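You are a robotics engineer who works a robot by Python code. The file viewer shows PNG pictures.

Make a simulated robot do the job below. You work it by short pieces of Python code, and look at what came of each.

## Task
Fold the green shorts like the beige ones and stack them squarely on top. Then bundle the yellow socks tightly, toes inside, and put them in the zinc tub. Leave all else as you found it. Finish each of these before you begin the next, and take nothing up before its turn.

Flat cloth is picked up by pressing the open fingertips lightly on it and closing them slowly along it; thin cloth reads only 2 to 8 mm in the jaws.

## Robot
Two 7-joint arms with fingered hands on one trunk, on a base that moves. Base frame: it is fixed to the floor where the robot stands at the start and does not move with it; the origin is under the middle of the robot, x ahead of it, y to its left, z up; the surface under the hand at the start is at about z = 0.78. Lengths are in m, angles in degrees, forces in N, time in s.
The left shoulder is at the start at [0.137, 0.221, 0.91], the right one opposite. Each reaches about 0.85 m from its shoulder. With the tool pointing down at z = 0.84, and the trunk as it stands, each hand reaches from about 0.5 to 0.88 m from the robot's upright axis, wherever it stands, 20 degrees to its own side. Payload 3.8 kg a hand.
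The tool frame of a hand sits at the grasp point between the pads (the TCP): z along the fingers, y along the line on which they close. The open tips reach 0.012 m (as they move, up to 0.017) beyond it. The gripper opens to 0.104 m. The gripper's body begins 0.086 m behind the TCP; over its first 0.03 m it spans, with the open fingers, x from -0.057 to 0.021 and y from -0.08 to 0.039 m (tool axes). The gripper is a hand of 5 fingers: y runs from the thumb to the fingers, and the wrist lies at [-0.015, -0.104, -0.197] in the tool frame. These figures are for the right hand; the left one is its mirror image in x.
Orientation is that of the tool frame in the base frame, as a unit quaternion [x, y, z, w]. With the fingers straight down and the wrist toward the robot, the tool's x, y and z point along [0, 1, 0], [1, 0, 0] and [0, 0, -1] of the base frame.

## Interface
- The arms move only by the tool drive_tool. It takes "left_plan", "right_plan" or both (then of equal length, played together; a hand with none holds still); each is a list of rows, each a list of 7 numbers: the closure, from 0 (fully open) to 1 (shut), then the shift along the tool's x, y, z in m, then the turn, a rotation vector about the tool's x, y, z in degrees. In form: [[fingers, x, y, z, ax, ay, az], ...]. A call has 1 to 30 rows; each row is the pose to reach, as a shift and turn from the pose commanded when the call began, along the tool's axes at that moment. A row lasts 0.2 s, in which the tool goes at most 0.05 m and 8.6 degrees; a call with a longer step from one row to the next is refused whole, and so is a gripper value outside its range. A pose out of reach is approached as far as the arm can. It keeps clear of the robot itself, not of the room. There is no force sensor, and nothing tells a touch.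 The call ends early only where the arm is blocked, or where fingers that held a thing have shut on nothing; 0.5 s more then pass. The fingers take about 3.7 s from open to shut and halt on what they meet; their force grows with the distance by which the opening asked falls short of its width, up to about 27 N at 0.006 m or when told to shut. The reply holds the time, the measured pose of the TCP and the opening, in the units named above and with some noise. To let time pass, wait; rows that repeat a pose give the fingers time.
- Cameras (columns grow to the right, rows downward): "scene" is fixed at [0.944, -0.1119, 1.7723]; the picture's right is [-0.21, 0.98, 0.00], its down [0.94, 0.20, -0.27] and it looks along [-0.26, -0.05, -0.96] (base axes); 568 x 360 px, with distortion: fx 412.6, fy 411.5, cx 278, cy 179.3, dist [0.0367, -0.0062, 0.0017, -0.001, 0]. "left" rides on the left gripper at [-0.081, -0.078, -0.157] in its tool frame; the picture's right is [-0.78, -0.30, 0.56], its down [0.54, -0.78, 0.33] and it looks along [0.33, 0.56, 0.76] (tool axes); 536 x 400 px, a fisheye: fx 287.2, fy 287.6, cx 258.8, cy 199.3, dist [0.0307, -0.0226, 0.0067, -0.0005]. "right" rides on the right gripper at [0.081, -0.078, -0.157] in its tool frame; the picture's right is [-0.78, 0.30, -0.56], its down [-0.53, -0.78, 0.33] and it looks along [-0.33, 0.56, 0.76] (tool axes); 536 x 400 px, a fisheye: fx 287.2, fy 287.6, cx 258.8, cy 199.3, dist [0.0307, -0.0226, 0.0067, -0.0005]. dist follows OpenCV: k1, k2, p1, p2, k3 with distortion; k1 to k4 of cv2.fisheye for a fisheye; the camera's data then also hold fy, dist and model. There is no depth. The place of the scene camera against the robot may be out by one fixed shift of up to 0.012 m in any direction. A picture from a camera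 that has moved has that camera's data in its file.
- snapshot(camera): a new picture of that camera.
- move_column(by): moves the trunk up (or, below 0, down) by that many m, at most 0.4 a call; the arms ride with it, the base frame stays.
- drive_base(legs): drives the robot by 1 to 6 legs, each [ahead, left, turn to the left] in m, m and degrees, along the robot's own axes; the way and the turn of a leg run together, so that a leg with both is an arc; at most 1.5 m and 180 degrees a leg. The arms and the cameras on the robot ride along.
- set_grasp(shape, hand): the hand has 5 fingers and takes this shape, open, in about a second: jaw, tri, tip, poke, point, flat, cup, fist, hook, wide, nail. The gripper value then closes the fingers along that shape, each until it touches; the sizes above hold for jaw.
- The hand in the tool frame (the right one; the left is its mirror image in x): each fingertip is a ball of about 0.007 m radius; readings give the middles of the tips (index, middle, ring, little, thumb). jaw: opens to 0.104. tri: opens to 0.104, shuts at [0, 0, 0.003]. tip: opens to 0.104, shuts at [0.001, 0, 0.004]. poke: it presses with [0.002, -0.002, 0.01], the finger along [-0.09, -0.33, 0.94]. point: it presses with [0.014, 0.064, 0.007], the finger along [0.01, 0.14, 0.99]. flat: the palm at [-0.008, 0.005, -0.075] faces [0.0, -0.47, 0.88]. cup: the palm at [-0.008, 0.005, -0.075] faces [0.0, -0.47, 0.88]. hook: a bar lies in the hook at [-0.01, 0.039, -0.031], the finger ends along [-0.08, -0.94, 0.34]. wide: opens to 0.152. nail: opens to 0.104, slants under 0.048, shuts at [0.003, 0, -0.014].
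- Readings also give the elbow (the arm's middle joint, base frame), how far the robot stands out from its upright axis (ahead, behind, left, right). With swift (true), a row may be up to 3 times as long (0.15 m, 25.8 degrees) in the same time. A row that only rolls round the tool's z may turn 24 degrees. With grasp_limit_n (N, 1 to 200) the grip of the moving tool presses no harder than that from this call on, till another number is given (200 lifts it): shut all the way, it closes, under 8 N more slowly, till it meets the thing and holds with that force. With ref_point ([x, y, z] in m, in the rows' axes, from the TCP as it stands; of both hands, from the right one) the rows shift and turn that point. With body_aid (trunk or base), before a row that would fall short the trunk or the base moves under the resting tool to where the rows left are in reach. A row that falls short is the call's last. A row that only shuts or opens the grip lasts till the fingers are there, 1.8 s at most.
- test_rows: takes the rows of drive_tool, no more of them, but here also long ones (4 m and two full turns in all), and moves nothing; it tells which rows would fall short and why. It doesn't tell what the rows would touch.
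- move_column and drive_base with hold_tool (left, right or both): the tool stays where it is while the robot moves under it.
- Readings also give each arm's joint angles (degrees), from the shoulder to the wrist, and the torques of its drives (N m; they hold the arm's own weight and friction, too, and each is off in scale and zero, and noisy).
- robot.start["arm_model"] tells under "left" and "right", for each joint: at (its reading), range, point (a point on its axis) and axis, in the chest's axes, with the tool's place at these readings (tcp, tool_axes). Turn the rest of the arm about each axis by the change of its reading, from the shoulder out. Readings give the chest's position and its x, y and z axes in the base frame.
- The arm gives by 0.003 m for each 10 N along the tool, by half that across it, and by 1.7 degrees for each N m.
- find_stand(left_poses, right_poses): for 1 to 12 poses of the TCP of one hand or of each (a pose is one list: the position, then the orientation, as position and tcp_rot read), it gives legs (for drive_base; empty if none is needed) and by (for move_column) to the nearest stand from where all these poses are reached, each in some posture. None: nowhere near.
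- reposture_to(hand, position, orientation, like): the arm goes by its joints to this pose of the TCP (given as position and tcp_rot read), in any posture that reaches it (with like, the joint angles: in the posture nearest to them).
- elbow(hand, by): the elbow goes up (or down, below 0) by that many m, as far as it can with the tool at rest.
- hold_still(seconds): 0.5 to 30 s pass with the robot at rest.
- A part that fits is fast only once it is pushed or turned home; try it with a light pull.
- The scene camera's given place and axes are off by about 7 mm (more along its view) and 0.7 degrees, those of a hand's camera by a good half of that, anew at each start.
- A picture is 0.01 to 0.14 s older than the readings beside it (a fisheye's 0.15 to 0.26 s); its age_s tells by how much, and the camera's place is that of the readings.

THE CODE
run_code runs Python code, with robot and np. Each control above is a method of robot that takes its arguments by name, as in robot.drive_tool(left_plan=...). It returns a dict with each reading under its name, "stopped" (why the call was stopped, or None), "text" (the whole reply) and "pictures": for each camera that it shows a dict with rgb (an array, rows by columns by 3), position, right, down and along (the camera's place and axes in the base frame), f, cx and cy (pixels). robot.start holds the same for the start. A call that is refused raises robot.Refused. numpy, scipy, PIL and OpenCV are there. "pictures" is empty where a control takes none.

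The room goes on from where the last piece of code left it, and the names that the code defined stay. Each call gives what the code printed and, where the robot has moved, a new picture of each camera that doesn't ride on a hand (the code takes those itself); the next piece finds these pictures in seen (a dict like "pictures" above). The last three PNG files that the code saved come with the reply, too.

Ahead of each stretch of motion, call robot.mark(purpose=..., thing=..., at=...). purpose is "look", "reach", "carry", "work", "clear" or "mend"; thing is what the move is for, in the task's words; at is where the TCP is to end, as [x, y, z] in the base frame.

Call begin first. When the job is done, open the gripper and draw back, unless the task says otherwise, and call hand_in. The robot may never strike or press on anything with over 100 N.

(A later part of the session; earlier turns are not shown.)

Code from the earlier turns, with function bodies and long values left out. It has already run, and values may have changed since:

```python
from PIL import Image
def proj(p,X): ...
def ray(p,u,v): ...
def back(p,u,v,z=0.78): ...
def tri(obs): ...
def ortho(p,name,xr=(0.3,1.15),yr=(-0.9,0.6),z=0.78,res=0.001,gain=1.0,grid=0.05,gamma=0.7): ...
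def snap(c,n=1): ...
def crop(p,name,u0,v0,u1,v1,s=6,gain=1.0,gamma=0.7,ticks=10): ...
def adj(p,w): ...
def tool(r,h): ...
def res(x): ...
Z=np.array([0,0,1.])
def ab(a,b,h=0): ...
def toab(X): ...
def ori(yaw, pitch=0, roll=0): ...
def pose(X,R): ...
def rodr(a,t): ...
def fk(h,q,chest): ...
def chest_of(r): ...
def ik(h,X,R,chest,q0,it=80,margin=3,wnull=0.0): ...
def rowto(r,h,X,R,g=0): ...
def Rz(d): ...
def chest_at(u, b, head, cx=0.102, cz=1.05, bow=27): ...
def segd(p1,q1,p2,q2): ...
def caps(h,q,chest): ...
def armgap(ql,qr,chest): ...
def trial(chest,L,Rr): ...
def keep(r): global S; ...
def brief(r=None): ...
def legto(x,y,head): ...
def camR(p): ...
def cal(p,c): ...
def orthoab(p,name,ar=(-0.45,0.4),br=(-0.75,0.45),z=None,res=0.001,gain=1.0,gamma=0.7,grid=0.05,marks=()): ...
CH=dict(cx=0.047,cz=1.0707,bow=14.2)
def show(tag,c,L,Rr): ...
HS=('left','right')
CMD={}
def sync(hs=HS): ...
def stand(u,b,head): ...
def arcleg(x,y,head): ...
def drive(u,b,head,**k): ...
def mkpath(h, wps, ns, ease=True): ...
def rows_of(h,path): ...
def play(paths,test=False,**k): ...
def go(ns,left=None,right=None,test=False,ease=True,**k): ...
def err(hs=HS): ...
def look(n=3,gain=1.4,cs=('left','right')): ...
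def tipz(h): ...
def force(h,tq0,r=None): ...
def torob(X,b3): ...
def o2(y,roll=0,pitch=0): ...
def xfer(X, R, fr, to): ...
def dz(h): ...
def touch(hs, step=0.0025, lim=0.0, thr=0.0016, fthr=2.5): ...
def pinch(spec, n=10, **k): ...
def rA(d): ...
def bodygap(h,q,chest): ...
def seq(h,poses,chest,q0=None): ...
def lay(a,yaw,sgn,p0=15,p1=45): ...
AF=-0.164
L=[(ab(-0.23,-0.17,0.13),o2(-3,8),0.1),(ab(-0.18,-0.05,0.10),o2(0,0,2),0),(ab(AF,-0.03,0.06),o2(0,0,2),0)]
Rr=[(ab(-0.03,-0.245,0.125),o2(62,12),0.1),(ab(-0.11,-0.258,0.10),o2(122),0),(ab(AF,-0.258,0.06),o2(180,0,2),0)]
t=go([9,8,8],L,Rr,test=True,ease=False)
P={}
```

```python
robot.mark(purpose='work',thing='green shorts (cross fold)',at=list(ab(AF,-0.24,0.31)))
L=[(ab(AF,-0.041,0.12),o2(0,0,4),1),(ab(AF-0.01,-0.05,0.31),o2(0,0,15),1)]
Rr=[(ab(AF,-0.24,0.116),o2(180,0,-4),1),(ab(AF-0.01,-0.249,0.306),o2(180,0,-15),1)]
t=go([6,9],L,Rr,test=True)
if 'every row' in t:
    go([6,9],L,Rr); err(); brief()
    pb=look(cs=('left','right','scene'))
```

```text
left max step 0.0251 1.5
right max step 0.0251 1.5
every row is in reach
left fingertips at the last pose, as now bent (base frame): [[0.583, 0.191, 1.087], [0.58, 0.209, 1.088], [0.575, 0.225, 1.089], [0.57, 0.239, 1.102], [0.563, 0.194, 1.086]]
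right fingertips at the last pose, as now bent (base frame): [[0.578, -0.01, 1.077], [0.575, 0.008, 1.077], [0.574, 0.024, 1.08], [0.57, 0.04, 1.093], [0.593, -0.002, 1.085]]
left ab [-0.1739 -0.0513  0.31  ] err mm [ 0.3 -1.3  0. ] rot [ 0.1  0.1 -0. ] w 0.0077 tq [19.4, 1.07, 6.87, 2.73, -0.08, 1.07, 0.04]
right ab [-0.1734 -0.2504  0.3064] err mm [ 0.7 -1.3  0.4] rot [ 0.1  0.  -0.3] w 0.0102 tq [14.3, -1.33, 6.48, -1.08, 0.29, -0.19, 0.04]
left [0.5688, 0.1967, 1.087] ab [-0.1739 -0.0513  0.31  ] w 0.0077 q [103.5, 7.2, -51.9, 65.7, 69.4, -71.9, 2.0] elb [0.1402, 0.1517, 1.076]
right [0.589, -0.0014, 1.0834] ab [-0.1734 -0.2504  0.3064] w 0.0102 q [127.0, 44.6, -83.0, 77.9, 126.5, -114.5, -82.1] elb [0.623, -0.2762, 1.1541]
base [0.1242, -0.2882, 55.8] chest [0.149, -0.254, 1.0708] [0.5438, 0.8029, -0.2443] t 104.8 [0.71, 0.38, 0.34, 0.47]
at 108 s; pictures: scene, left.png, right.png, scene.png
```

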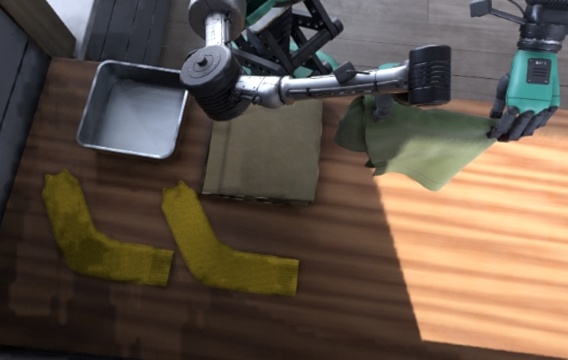

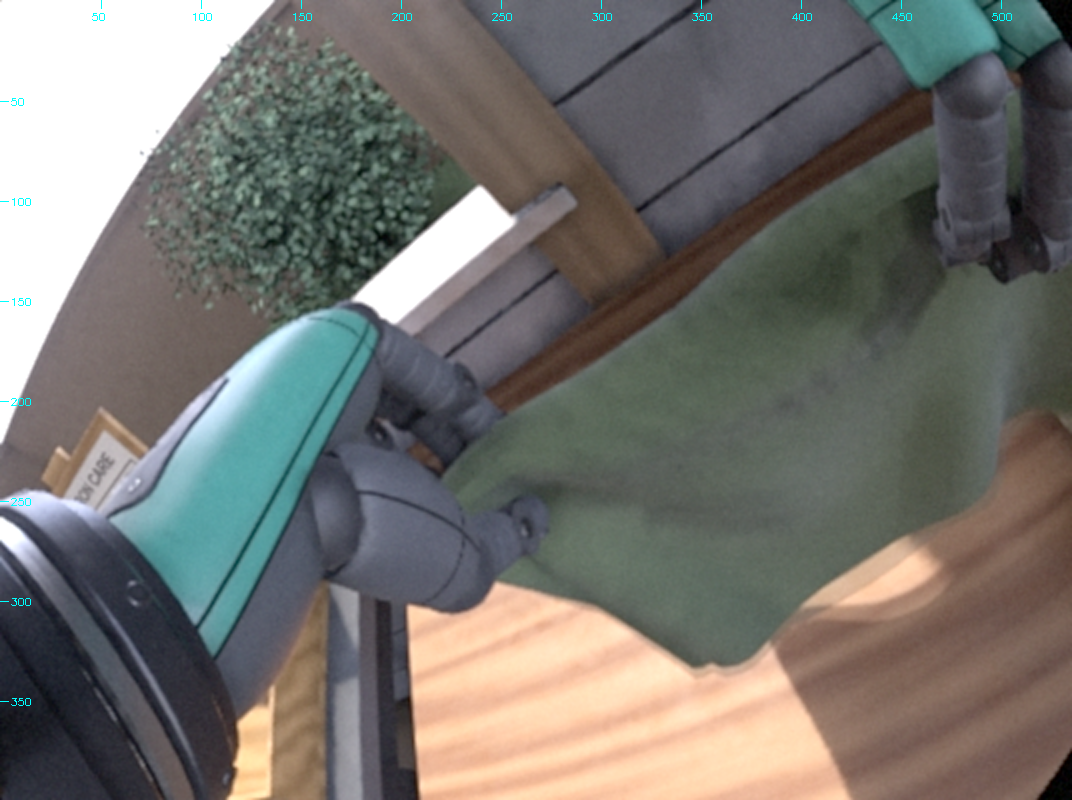

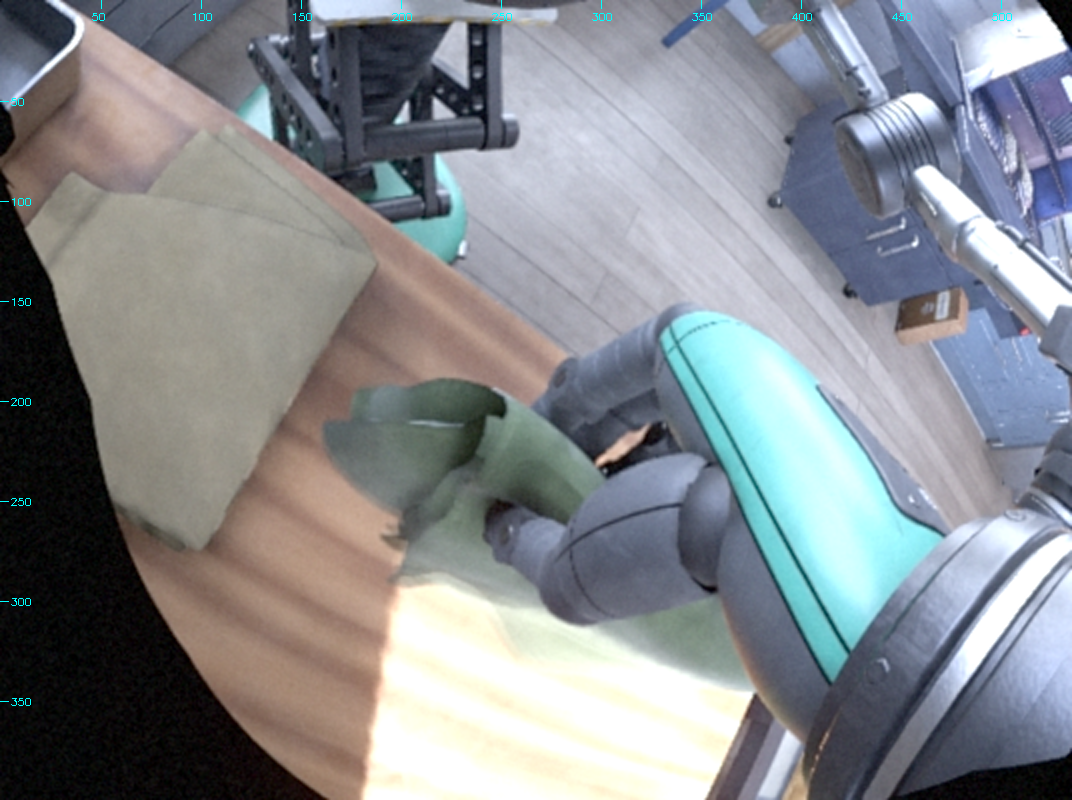

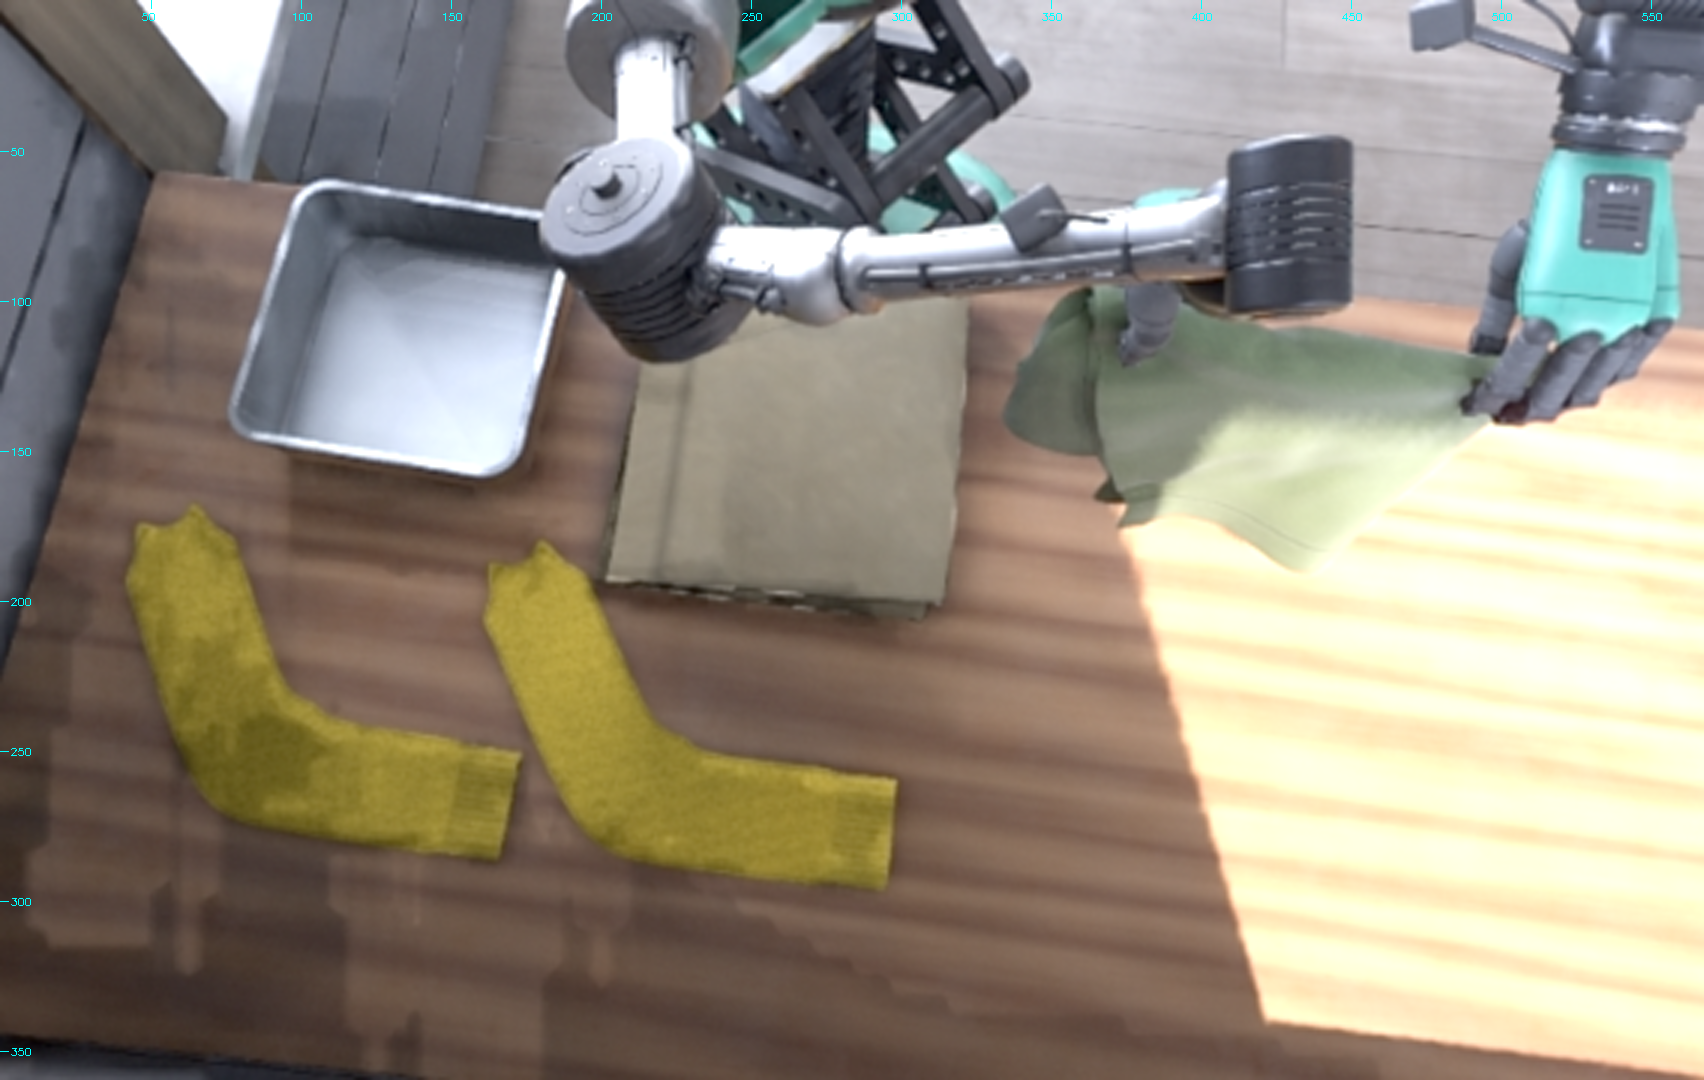

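```python
now=S['robot x, y, heading']
for st in[(0.06,-0.30,-24),(0.07,-0.25,-28),(0.08,-0.22,-32),(0.08,-0.18,-36),(0.08,-0.28,-28)]:
    m=[xfer(*CMD[h],now,stand(*st)) for h in HS]; c=chest_at(*st,**CH)
    qs={h:np.array(S[h+'_joint angles']) for h in HS}
    l=seq('left',[m[0]]+lay(-0.10,-90,1,20,45),c,qs['left']); r=seq('right',[m[1]]+lay(-0.30,90,-1,15,35),c,qs['right'])
    print(st,[toab(x[0]).round(3) for x in m],'e',[round(x[1]*1e3) for x in l],[round(x[1]*1e3) for x in r],'L j4',[int(x[0][3]) for x in l],'R j6',[int(x[0][5]) for x in r],'gap %.2f body %.2f'%(min(armgap(x[0],y[0],c) for x,y in zip(l,r)),min(bodygap('right',y[0],c) for y in r)))
sc=snap('scene',2); crop(sc,'a.png',320,70,568,210,s=6,gain=1.1)
pr=snap('right',2); crop(pr,'b.png',130,160,400,380,s=5,gain=1.2)
```

```text
(0.06, -0.3, -24) [array([-0.142, -0.651,  0.31 ]), array([-0.334, -0.706,  0.306])] e [0, 0, 0, 0, 0] [0, 0, 0, 0, 0] L j4 [66, 61, 91, 90, 92] R j6 [-111, -93, -76, -67, -70] gap 0.09 body 0.06
(0.07, -0.25, -28) [array([-0.158, -0.639,  0.31 ]), array([-0.353, -0.68 ,  0.306])] e [0, 0, 0, 0, 0] [0, 0, 0, 0, 0] L j4 [66, 59, 92, 95, 98] R j6 [-111, -97, -78, -67, -70] gap 0.09 body 0.07
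(0.08, -0.22, -32) [array([-0.177, -0.645,  0.31 ]), array([-0.374, -0.673,  0.306])] e [0, 0, 0, 0, 0] [0, 0, 0, 0, 0] L j4 [66, 61, 95, 99, 103] R j6 [-111, -99, -79, -68, -70] gap 0.09 body 0.06
(0.08, -0.18, -36) [array([-0.207, -0.639,  0.31 ]), array([-0.406, -0.653,  0.306])] e [0, 0, 0, 0, 0] [0, 0, 0, 0, 0] L j4 [66, 56, 94, 100, 104] R j6 [-111, -103, -82, -69, -71] gap 0.09 body 0.08
(0.08, -0.28, -28) [array([-0.148, -0.669,  0.31 ]), array([-0.343, -0.71 ,  0.306])] e [0, 0, 0, 0, 0] [0, 0, 0, 0, 0] L j4 [66, 69, 98, 98, 100] R j6 [-111, -94, -76, -66, -69] gap 0.09 body 0.05
at 108 s; pictures: a.png, b.png
```

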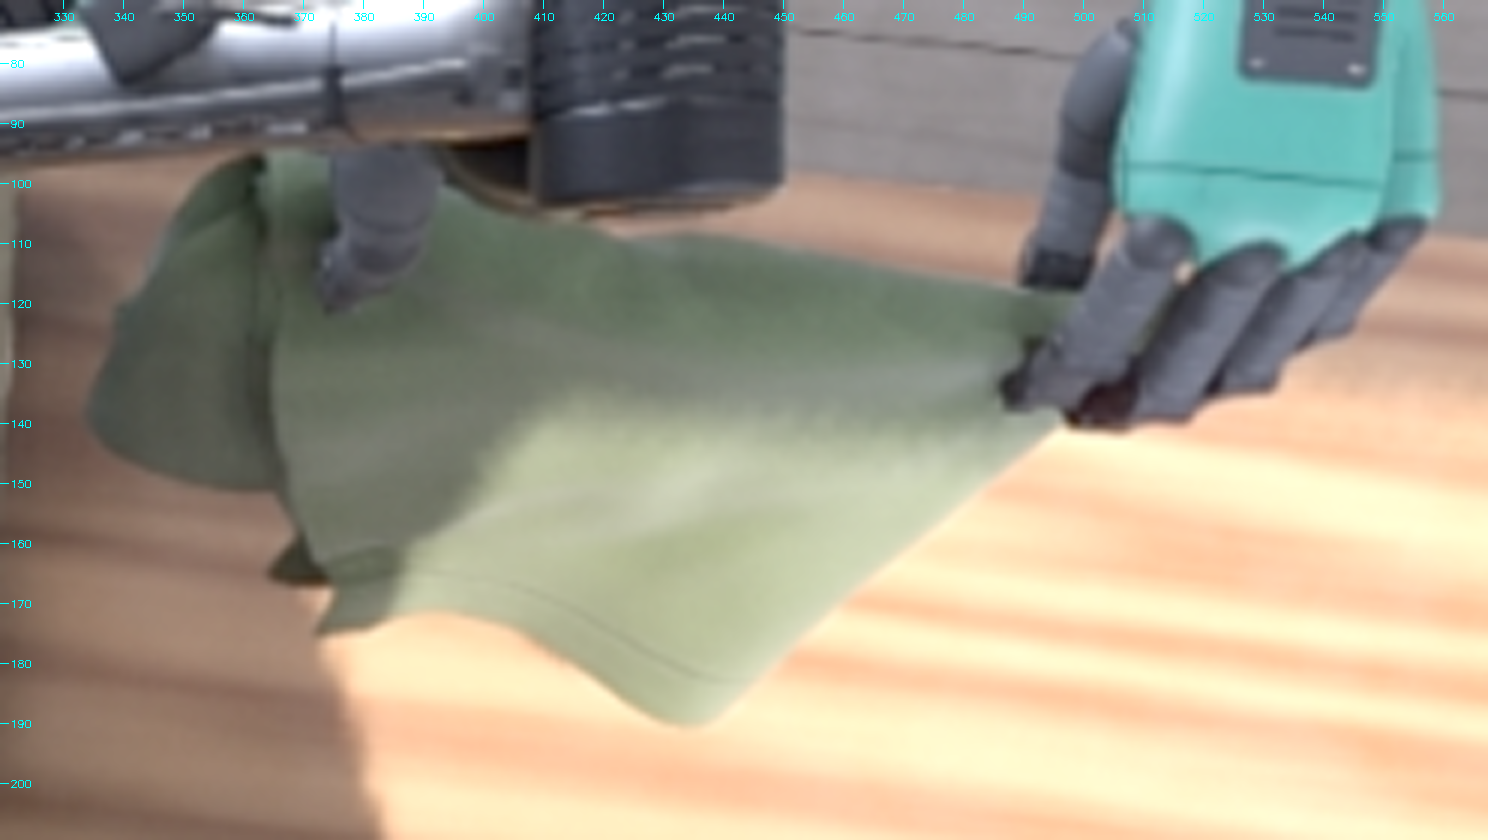

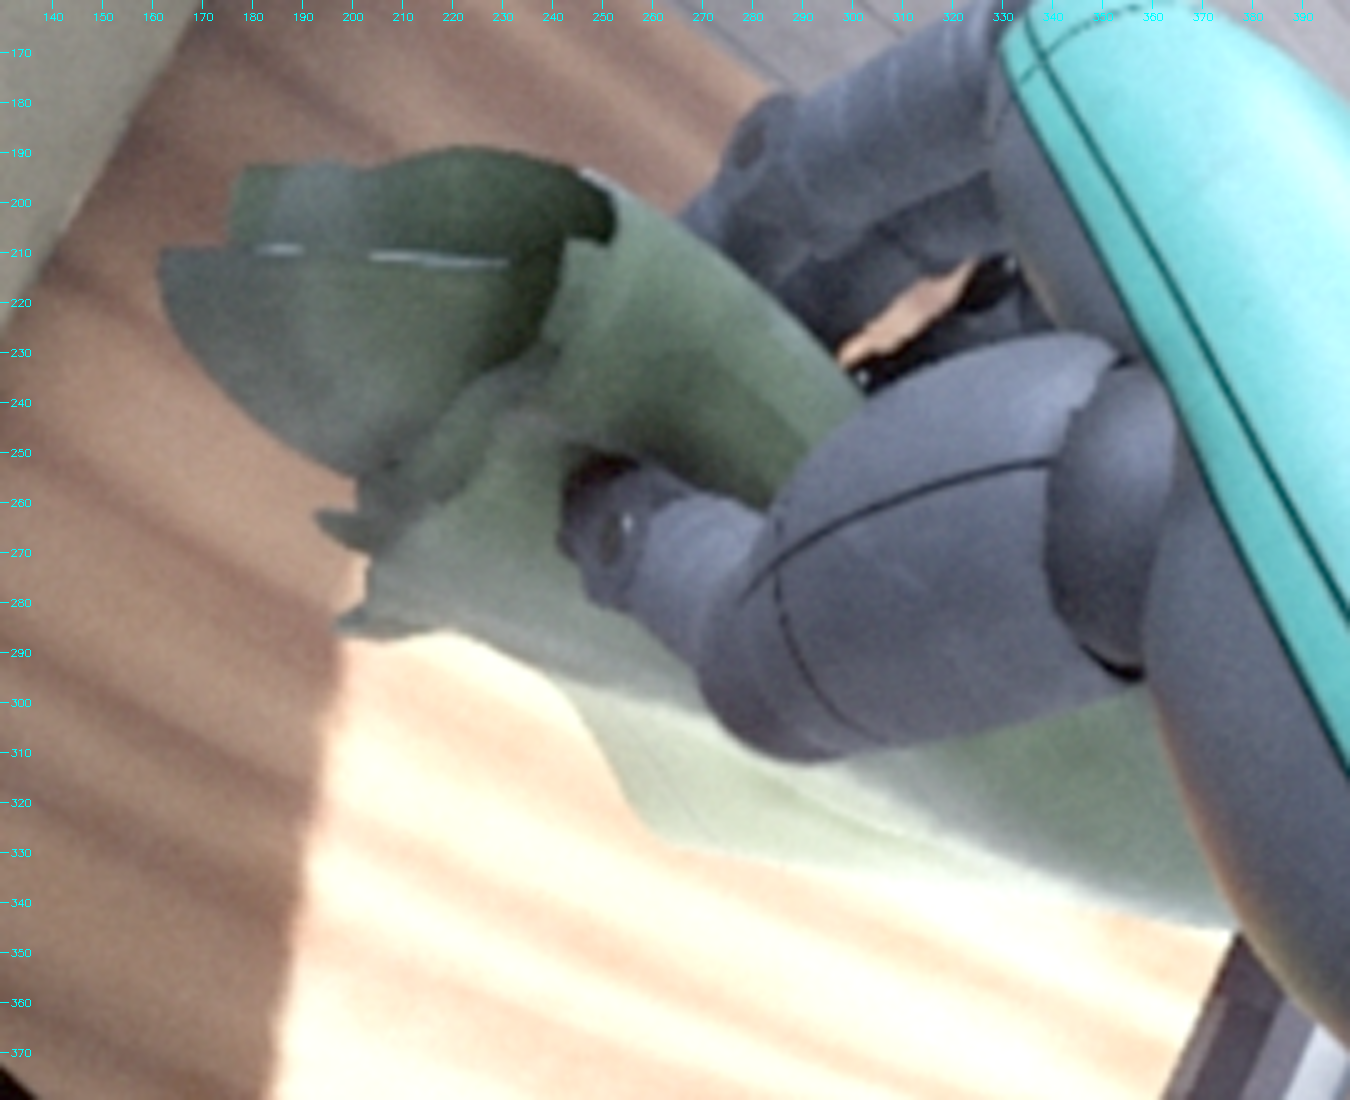

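```python
robot.mark(purpose='carry',thing='green shorts onto the beige shorts',at=list(ab(-0.30,-0.59,0.30)))
drive(0.08,-0.225,-25); brief()
AL,AR=-0.099,-0.300
L=[(ab(AL,-0.59,0.295),o2(-90,0,18),1)]; Rr=[(ab(AR,-0.59,0.291),o2(90,0,-18),1)]
t=go(5,L,Rr,test=True)
if 'every row' in t:
    go(5,L,Rr); err(); brief()
```

```text
left [0.6621, -0.3416, 1.0861] ab [-0.1345 -0.5962  0.3091] w 0.0074 q [103.5, 7.2, -51.9, 65.7, 69.4, -71.9, 2.0] elb [0.5161, 0.0647, 1.076]
right [0.4744, -0.4082, 1.0823] ab [-0.3279 -0.6438  0.3053] w 0.0096 q [127.0, 44.6, -83.0, 77.9, 126.5, -114.5, -82.1] elb [0.2151, -0.506, 1.1531]
base [0.0866, -0.0239, -20.2] chest [0.1245, -0.0407, 1.0708] [0.9089, -0.3376, -0.2448] t 111.9 [0.71, 0.37, 0.35, 0.48]
left max step 0.0096 3.5
right max step 0.0154 3.4
every row is in reach
left fingertips at the last pose, as now bent (base frame): [[0.693, -0.345, 1.073], [0.707, -0.341, 1.074], [0.725, -0.335, 1.075], [0.738, -0.331, 1.087], [0.693, -0.326, 1.072]]
right fingertips at the last pose, as now bent (base frame): [[0.487, -0.34, 1.062], [0.505, -0.339, 1.061], [0.522, -0.338, 1.065], [0.537, -0.333, 1.077], [0.496, -0.356, 1.07]]
left ab [-0.0993 -0.5892  0.2962] err mm [-0.4  0.7  1.2] rot [ 0.2 -0.1  0. ] w 0.0074 tq [19.49, 1.17, 5.47, 4.12, 0.27, 1.09, 0.05]
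right ab [-0.2996 -0.5892  0.291 ] err mm [0.3 0.9 0. ] rot [ 0.3 -0.2  0.1] w 0.0096 tq [15.06, -0.46, 6.93, -1.68, 0.32, -0.09, 0.07]
left [0.6964, -0.3312, 1.0732] ab [-0.0993 -0.5892  0.2962] w 0.0074 q [102.1, 4.9, -45.5, 51.0, 80.8, -71.5, -25.1] elb [0.5129, 0.056, 1.072]
right [0.4971, -0.351, 1.068] ab [-0.2996 -0.5892  0.291 ] w 0.0096 q [127.2, 40.6, -84.7, 83.1, 124.4, -104.1, -64.1] elb [0.231, -0.4941, 1.1591]
base [0.0866, -0.0238, -20.2] chest [0.1242, -0.0399, 1.0712] [0.9091, -0.3376, -0.244] t 114.7 [0.74, 0.37, 0.35, 0.46]
at 115 s; pictures: scene
```

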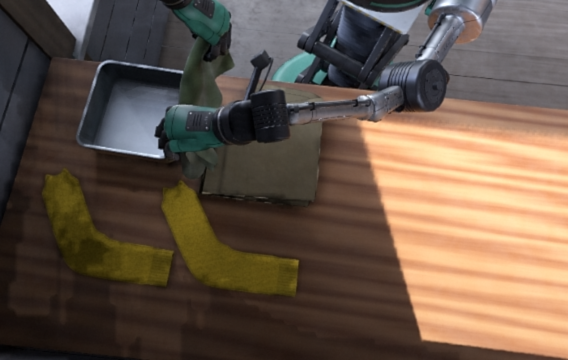

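```python
pb=look(cs=('left','right','scene'),n=2)
```

```text
at 121 s; pictures: left.png, right.png, scene.png
```

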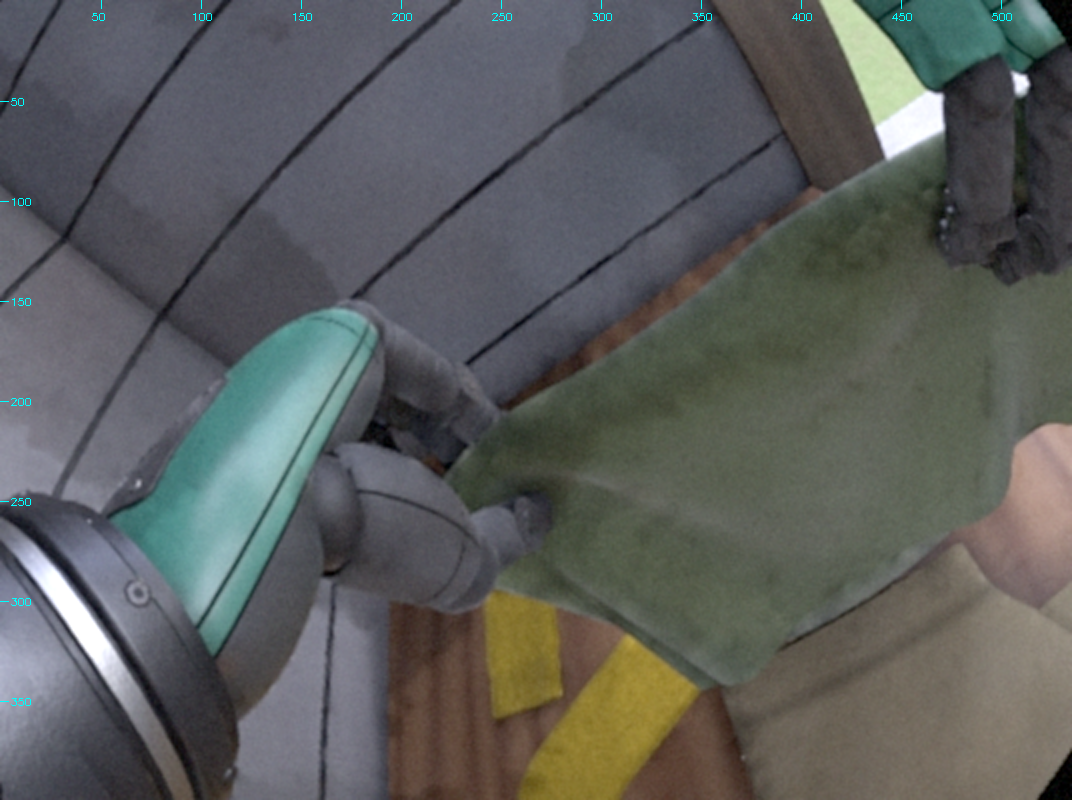

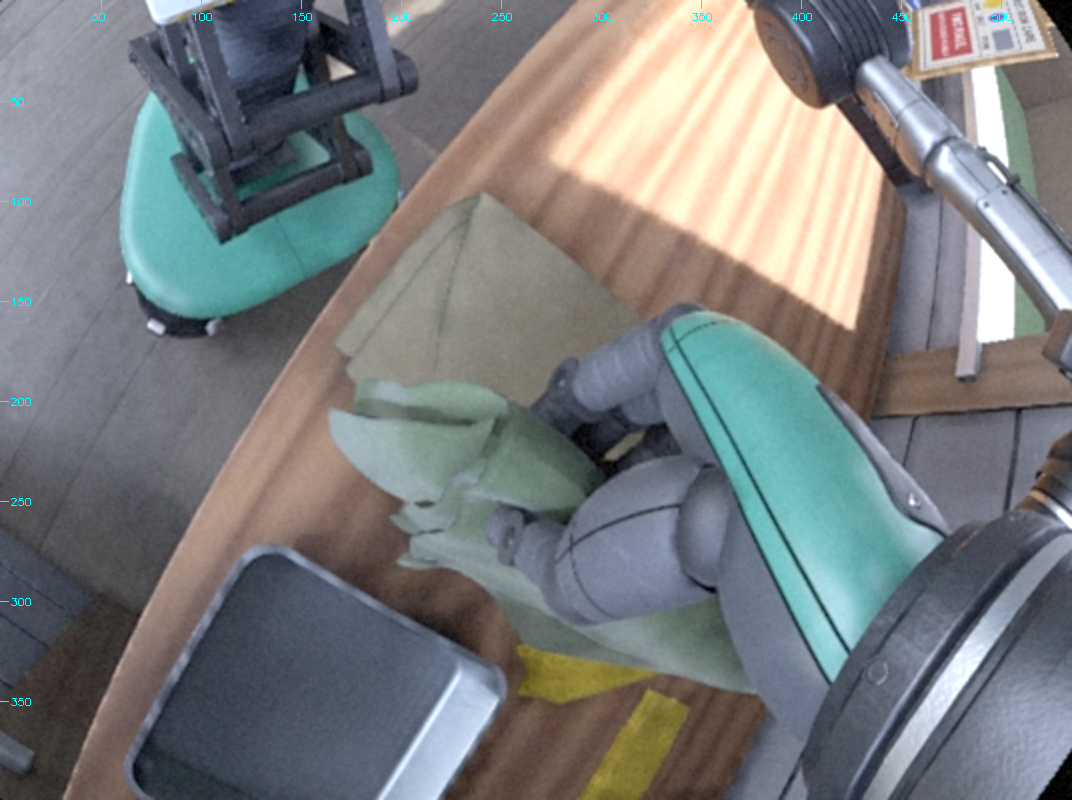

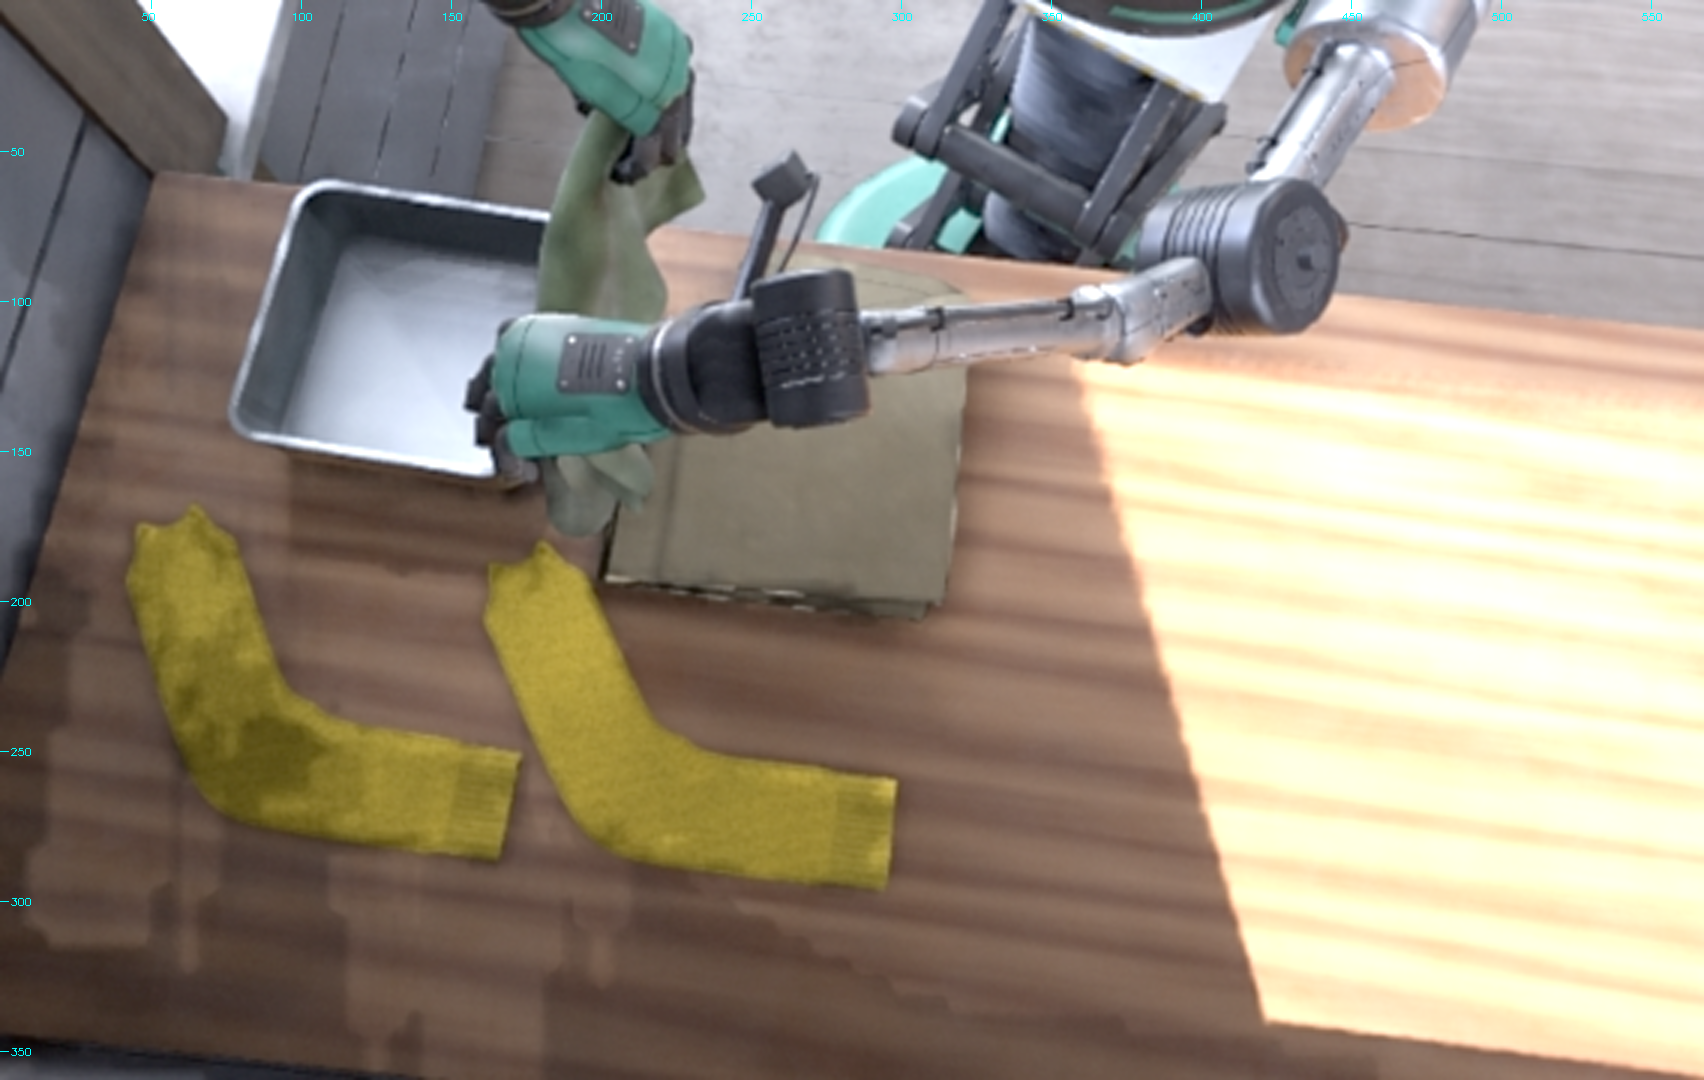

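```python
robot.mark(purpose='carry',thing='green shorts onto the beige shorts',at=list(ab(AR,-0.365,0.055)))
AL,AR=-0.097,-0.299
L=[(ab(AL,-0.572,0.26),o2(-90,0,20),1),(ab(AL,-0.465,0.145),o2(-90,0,32),1)]; Rr=[(ab(AR,-0.572,0.256),o2(90,0,-20),1),(ab(AR,-0.465,0.141),o2(90,0,-30),1)]
t=go([3,9],L,Rr,test=True)
if 'every row' in t:
    go([3,9],L,Rr); err(); brief()
    pb=look(n=2); sc=cal(snap('scene',3),'scene'); _=orthoab(sc,'c.png',gain=1.4,ar=(-0.45,0.05),br=(-0.75,-0.2),res=0.0005,z=0.805)
```

```text
left max step 0.0212 1.7
right max step 0.0212 1.4
every row is in reach
left fingertips at the last pose, as now bent (base frame): [[0.683, -0.22, 0.927], [0.697, -0.216, 0.927], [0.714, -0.209, 0.926], [0.727, -0.203, 0.938], [0.682, -0.203, 0.921]]
right fingertips at the last pose, as now bent (base frame): [[0.476, -0.218, 0.91], [0.494, -0.216, 0.909], [0.511, -0.215, 0.913], [0.526, -0.208, 0.924], [0.486, -0.231, 0.921]]
left ab [-0.0976 -0.4634  0.1466] err mm [-0.8  1.5  1.6] rot [ 0.  -0.2  0.2] w 0.0074 tq [16.53, 1.78, 6.77, 4.15, 0.4, 1.08, 0.04]
right ab [-0.299  -0.4645  0.1408] err mm [-0.1  0.5 -0.2] rot [-0.1  0.   0.1] w 0.0096 tq [13.82, 0.94, 7.56, -1.51, 0.25, -0.17, 0.0]
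left [0.6856, -0.2058, 0.9236] ab [-0.0976 -0.4634  0.1466] w 0.0074 q [62.6, 33.2, -34.9, 92.1, 88.5, -54.7, -34.1] elb [0.4812, 0.219, 0.9121]
right [0.4853, -0.2269, 0.9178] ab [-0.299  -0.4645  0.1408] w 0.0096 q [120.2, 30.3, -94.4, 104.9, 109.0, -85.0, -42.3] elb [0.2822, -0.464, 1.1339]
base [0.0866, -0.0238, -20.2] chest [0.124, -0.0397, 1.0711] [0.9091, -0.3377, -0.2439] t 124.1 [0.68, 0.37, 0.44, 0.4]
at 124 s; pictures: scene, left.png, right.png, c.png
```

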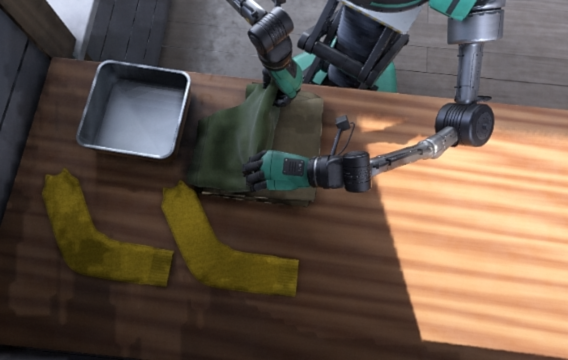

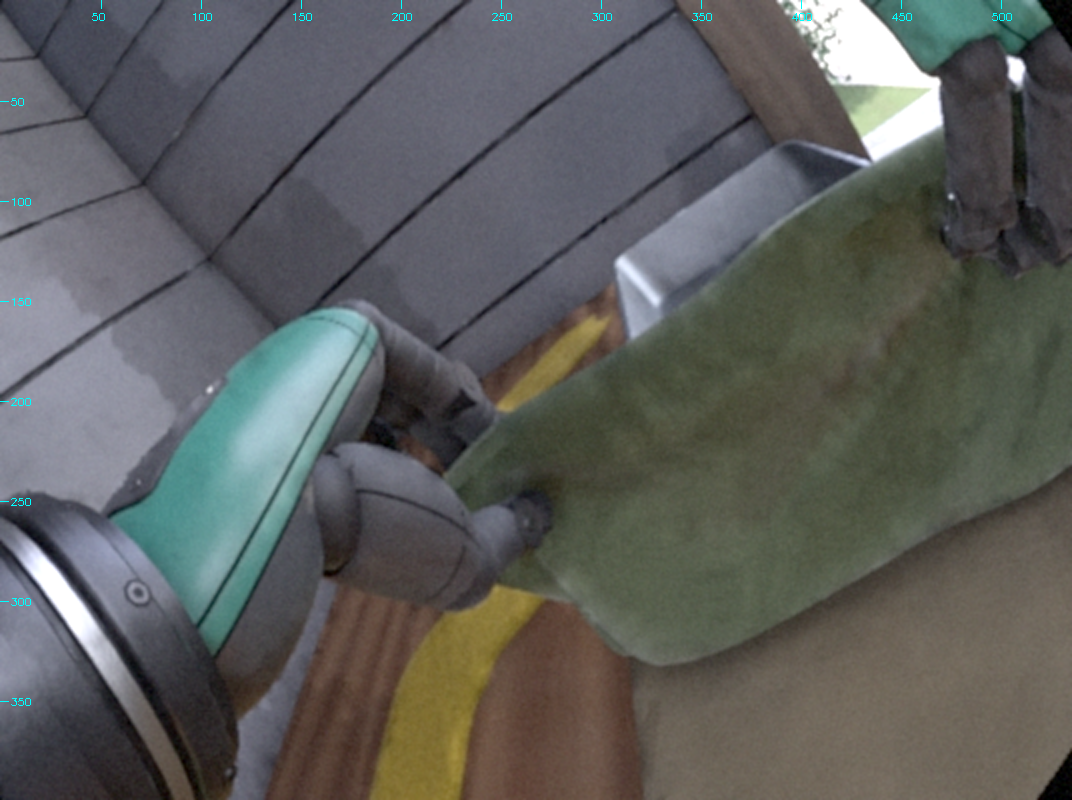

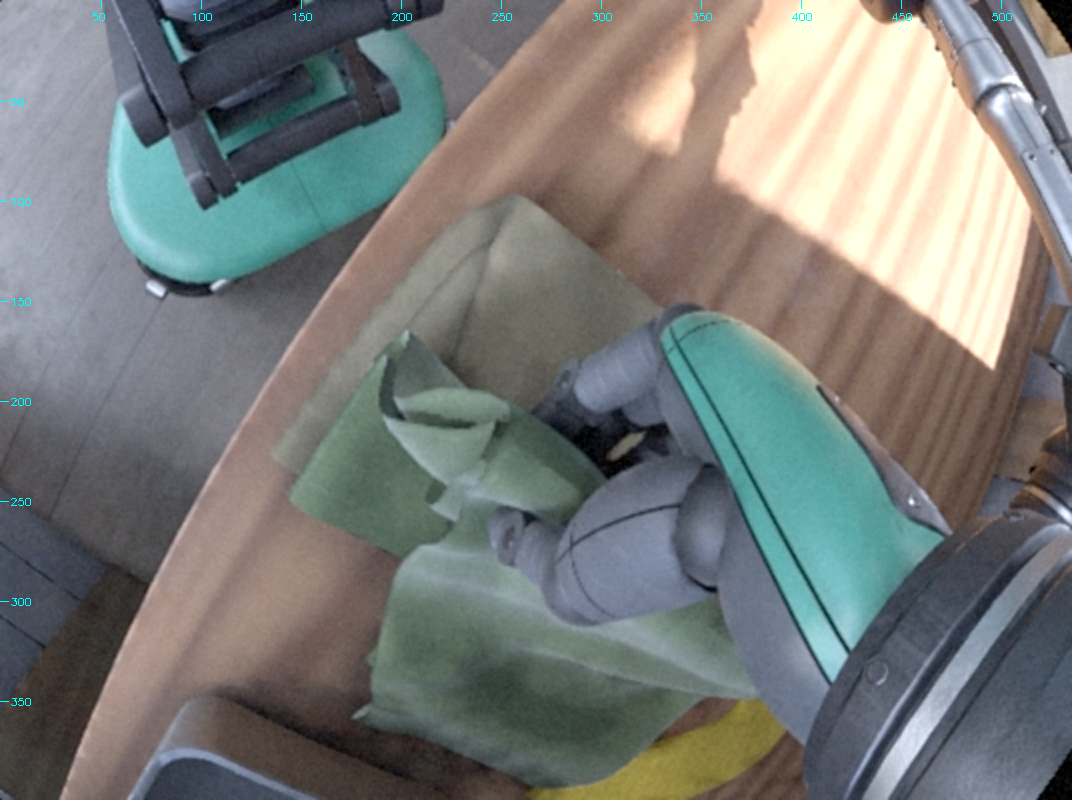

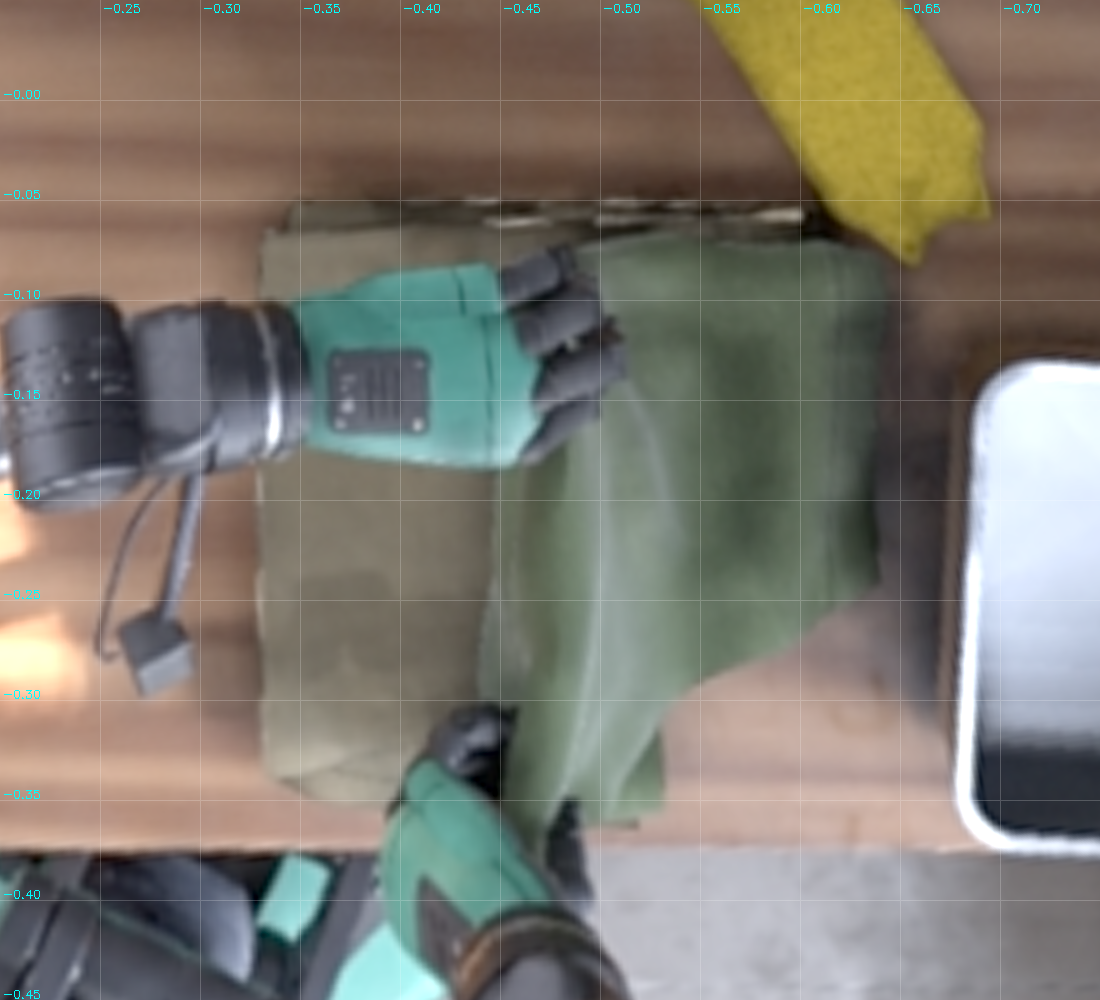

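```python
keep(robot.elbow(hand='left',by=0.09)); print(S['left_elbow'],S['left_joint angles'])
AL,AR=-0.092,-0.294
L=[(ab(AL,-0.378,0.062),o2(-90,0,45),1)]; Rr=[(ab(AR,-0.378,0.058),o2(90,0,-40),1)]
t=go(8,L,Rr,test=True)
if 'every row' in t:
    go(8,L,Rr); err(); brief()
    pb=look(n=2); sc=cal(snap('scene',3),'scene'); _=orthoab(sc,'c.png',gain=1.4,ar=(-0.45,0.05),br=(-0.75,-0.2),res=0.0005,z=0.81)
```

```text
[0.504, 0.2639, 1.0062] [86.9, 47.3, -71.1, 91.7, 116.6, -35.0, -40.8]
left max step 0.0186 2.0
right max step 0.0186 1.5
every row is in reach
left fingertips at the last pose, as now bent (base frame): [[0.679, -0.132, 0.847], [0.693, -0.129, 0.845], [0.71, -0.121, 0.844], [0.723, -0.112, 0.854], [0.678, -0.117, 0.837]]
right fingertips at the last pose, as now bent (base frame): [[0.474, -0.132, 0.825], [0.491, -0.131, 0.825], [0.508, -0.129, 0.828], [0.522, -0.12, 0.839], [0.482, -0.144, 0.838]]
left ab [-0.0928 -0.3762  0.0642] err mm [-1.   1.7  2.2] rot [0.1 0.1 0.1] w 0.0074 tq [13.21, 5.49, 8.27, 2.47, 0.53, 0.64, 0.02]
right ab [-0.2938 -0.3778  0.0591] err mm [0.2 0.2 1.1] rot [ 0.1 -0.2  0.1] w 0.0096 tq [12.31, 0.4, 6.76, -0.64, 0.32, -0.05, 0.13]
left [0.6817, -0.1186, 0.8412] ab [-0.0928 -0.3762  0.0642] w 0.0074 q [53.4, 55.8, -48.7, 93.7, 143.0, -35.9, -82.2] elb [0.4389, 0.3231, 0.932]
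right [0.4819, -0.1401, 0.8361] ab [-0.2938 -0.3778  0.0591] w 0.0096 q [116.3, 9.9, -102.0, 100.9, 98.6, -80.7, -27.3] elb [0.3449, -0.3811, 1.1169]
base [0.0866, -0.0239, -20.2] chest [0.1239, -0.0397, 1.0707] [0.909, -0.3377, -0.2442] t 127.8 [0.65, 0.37, 0.52, 0.34]
at 128 s; pictures: scene, left.png, right.png, c.png
```

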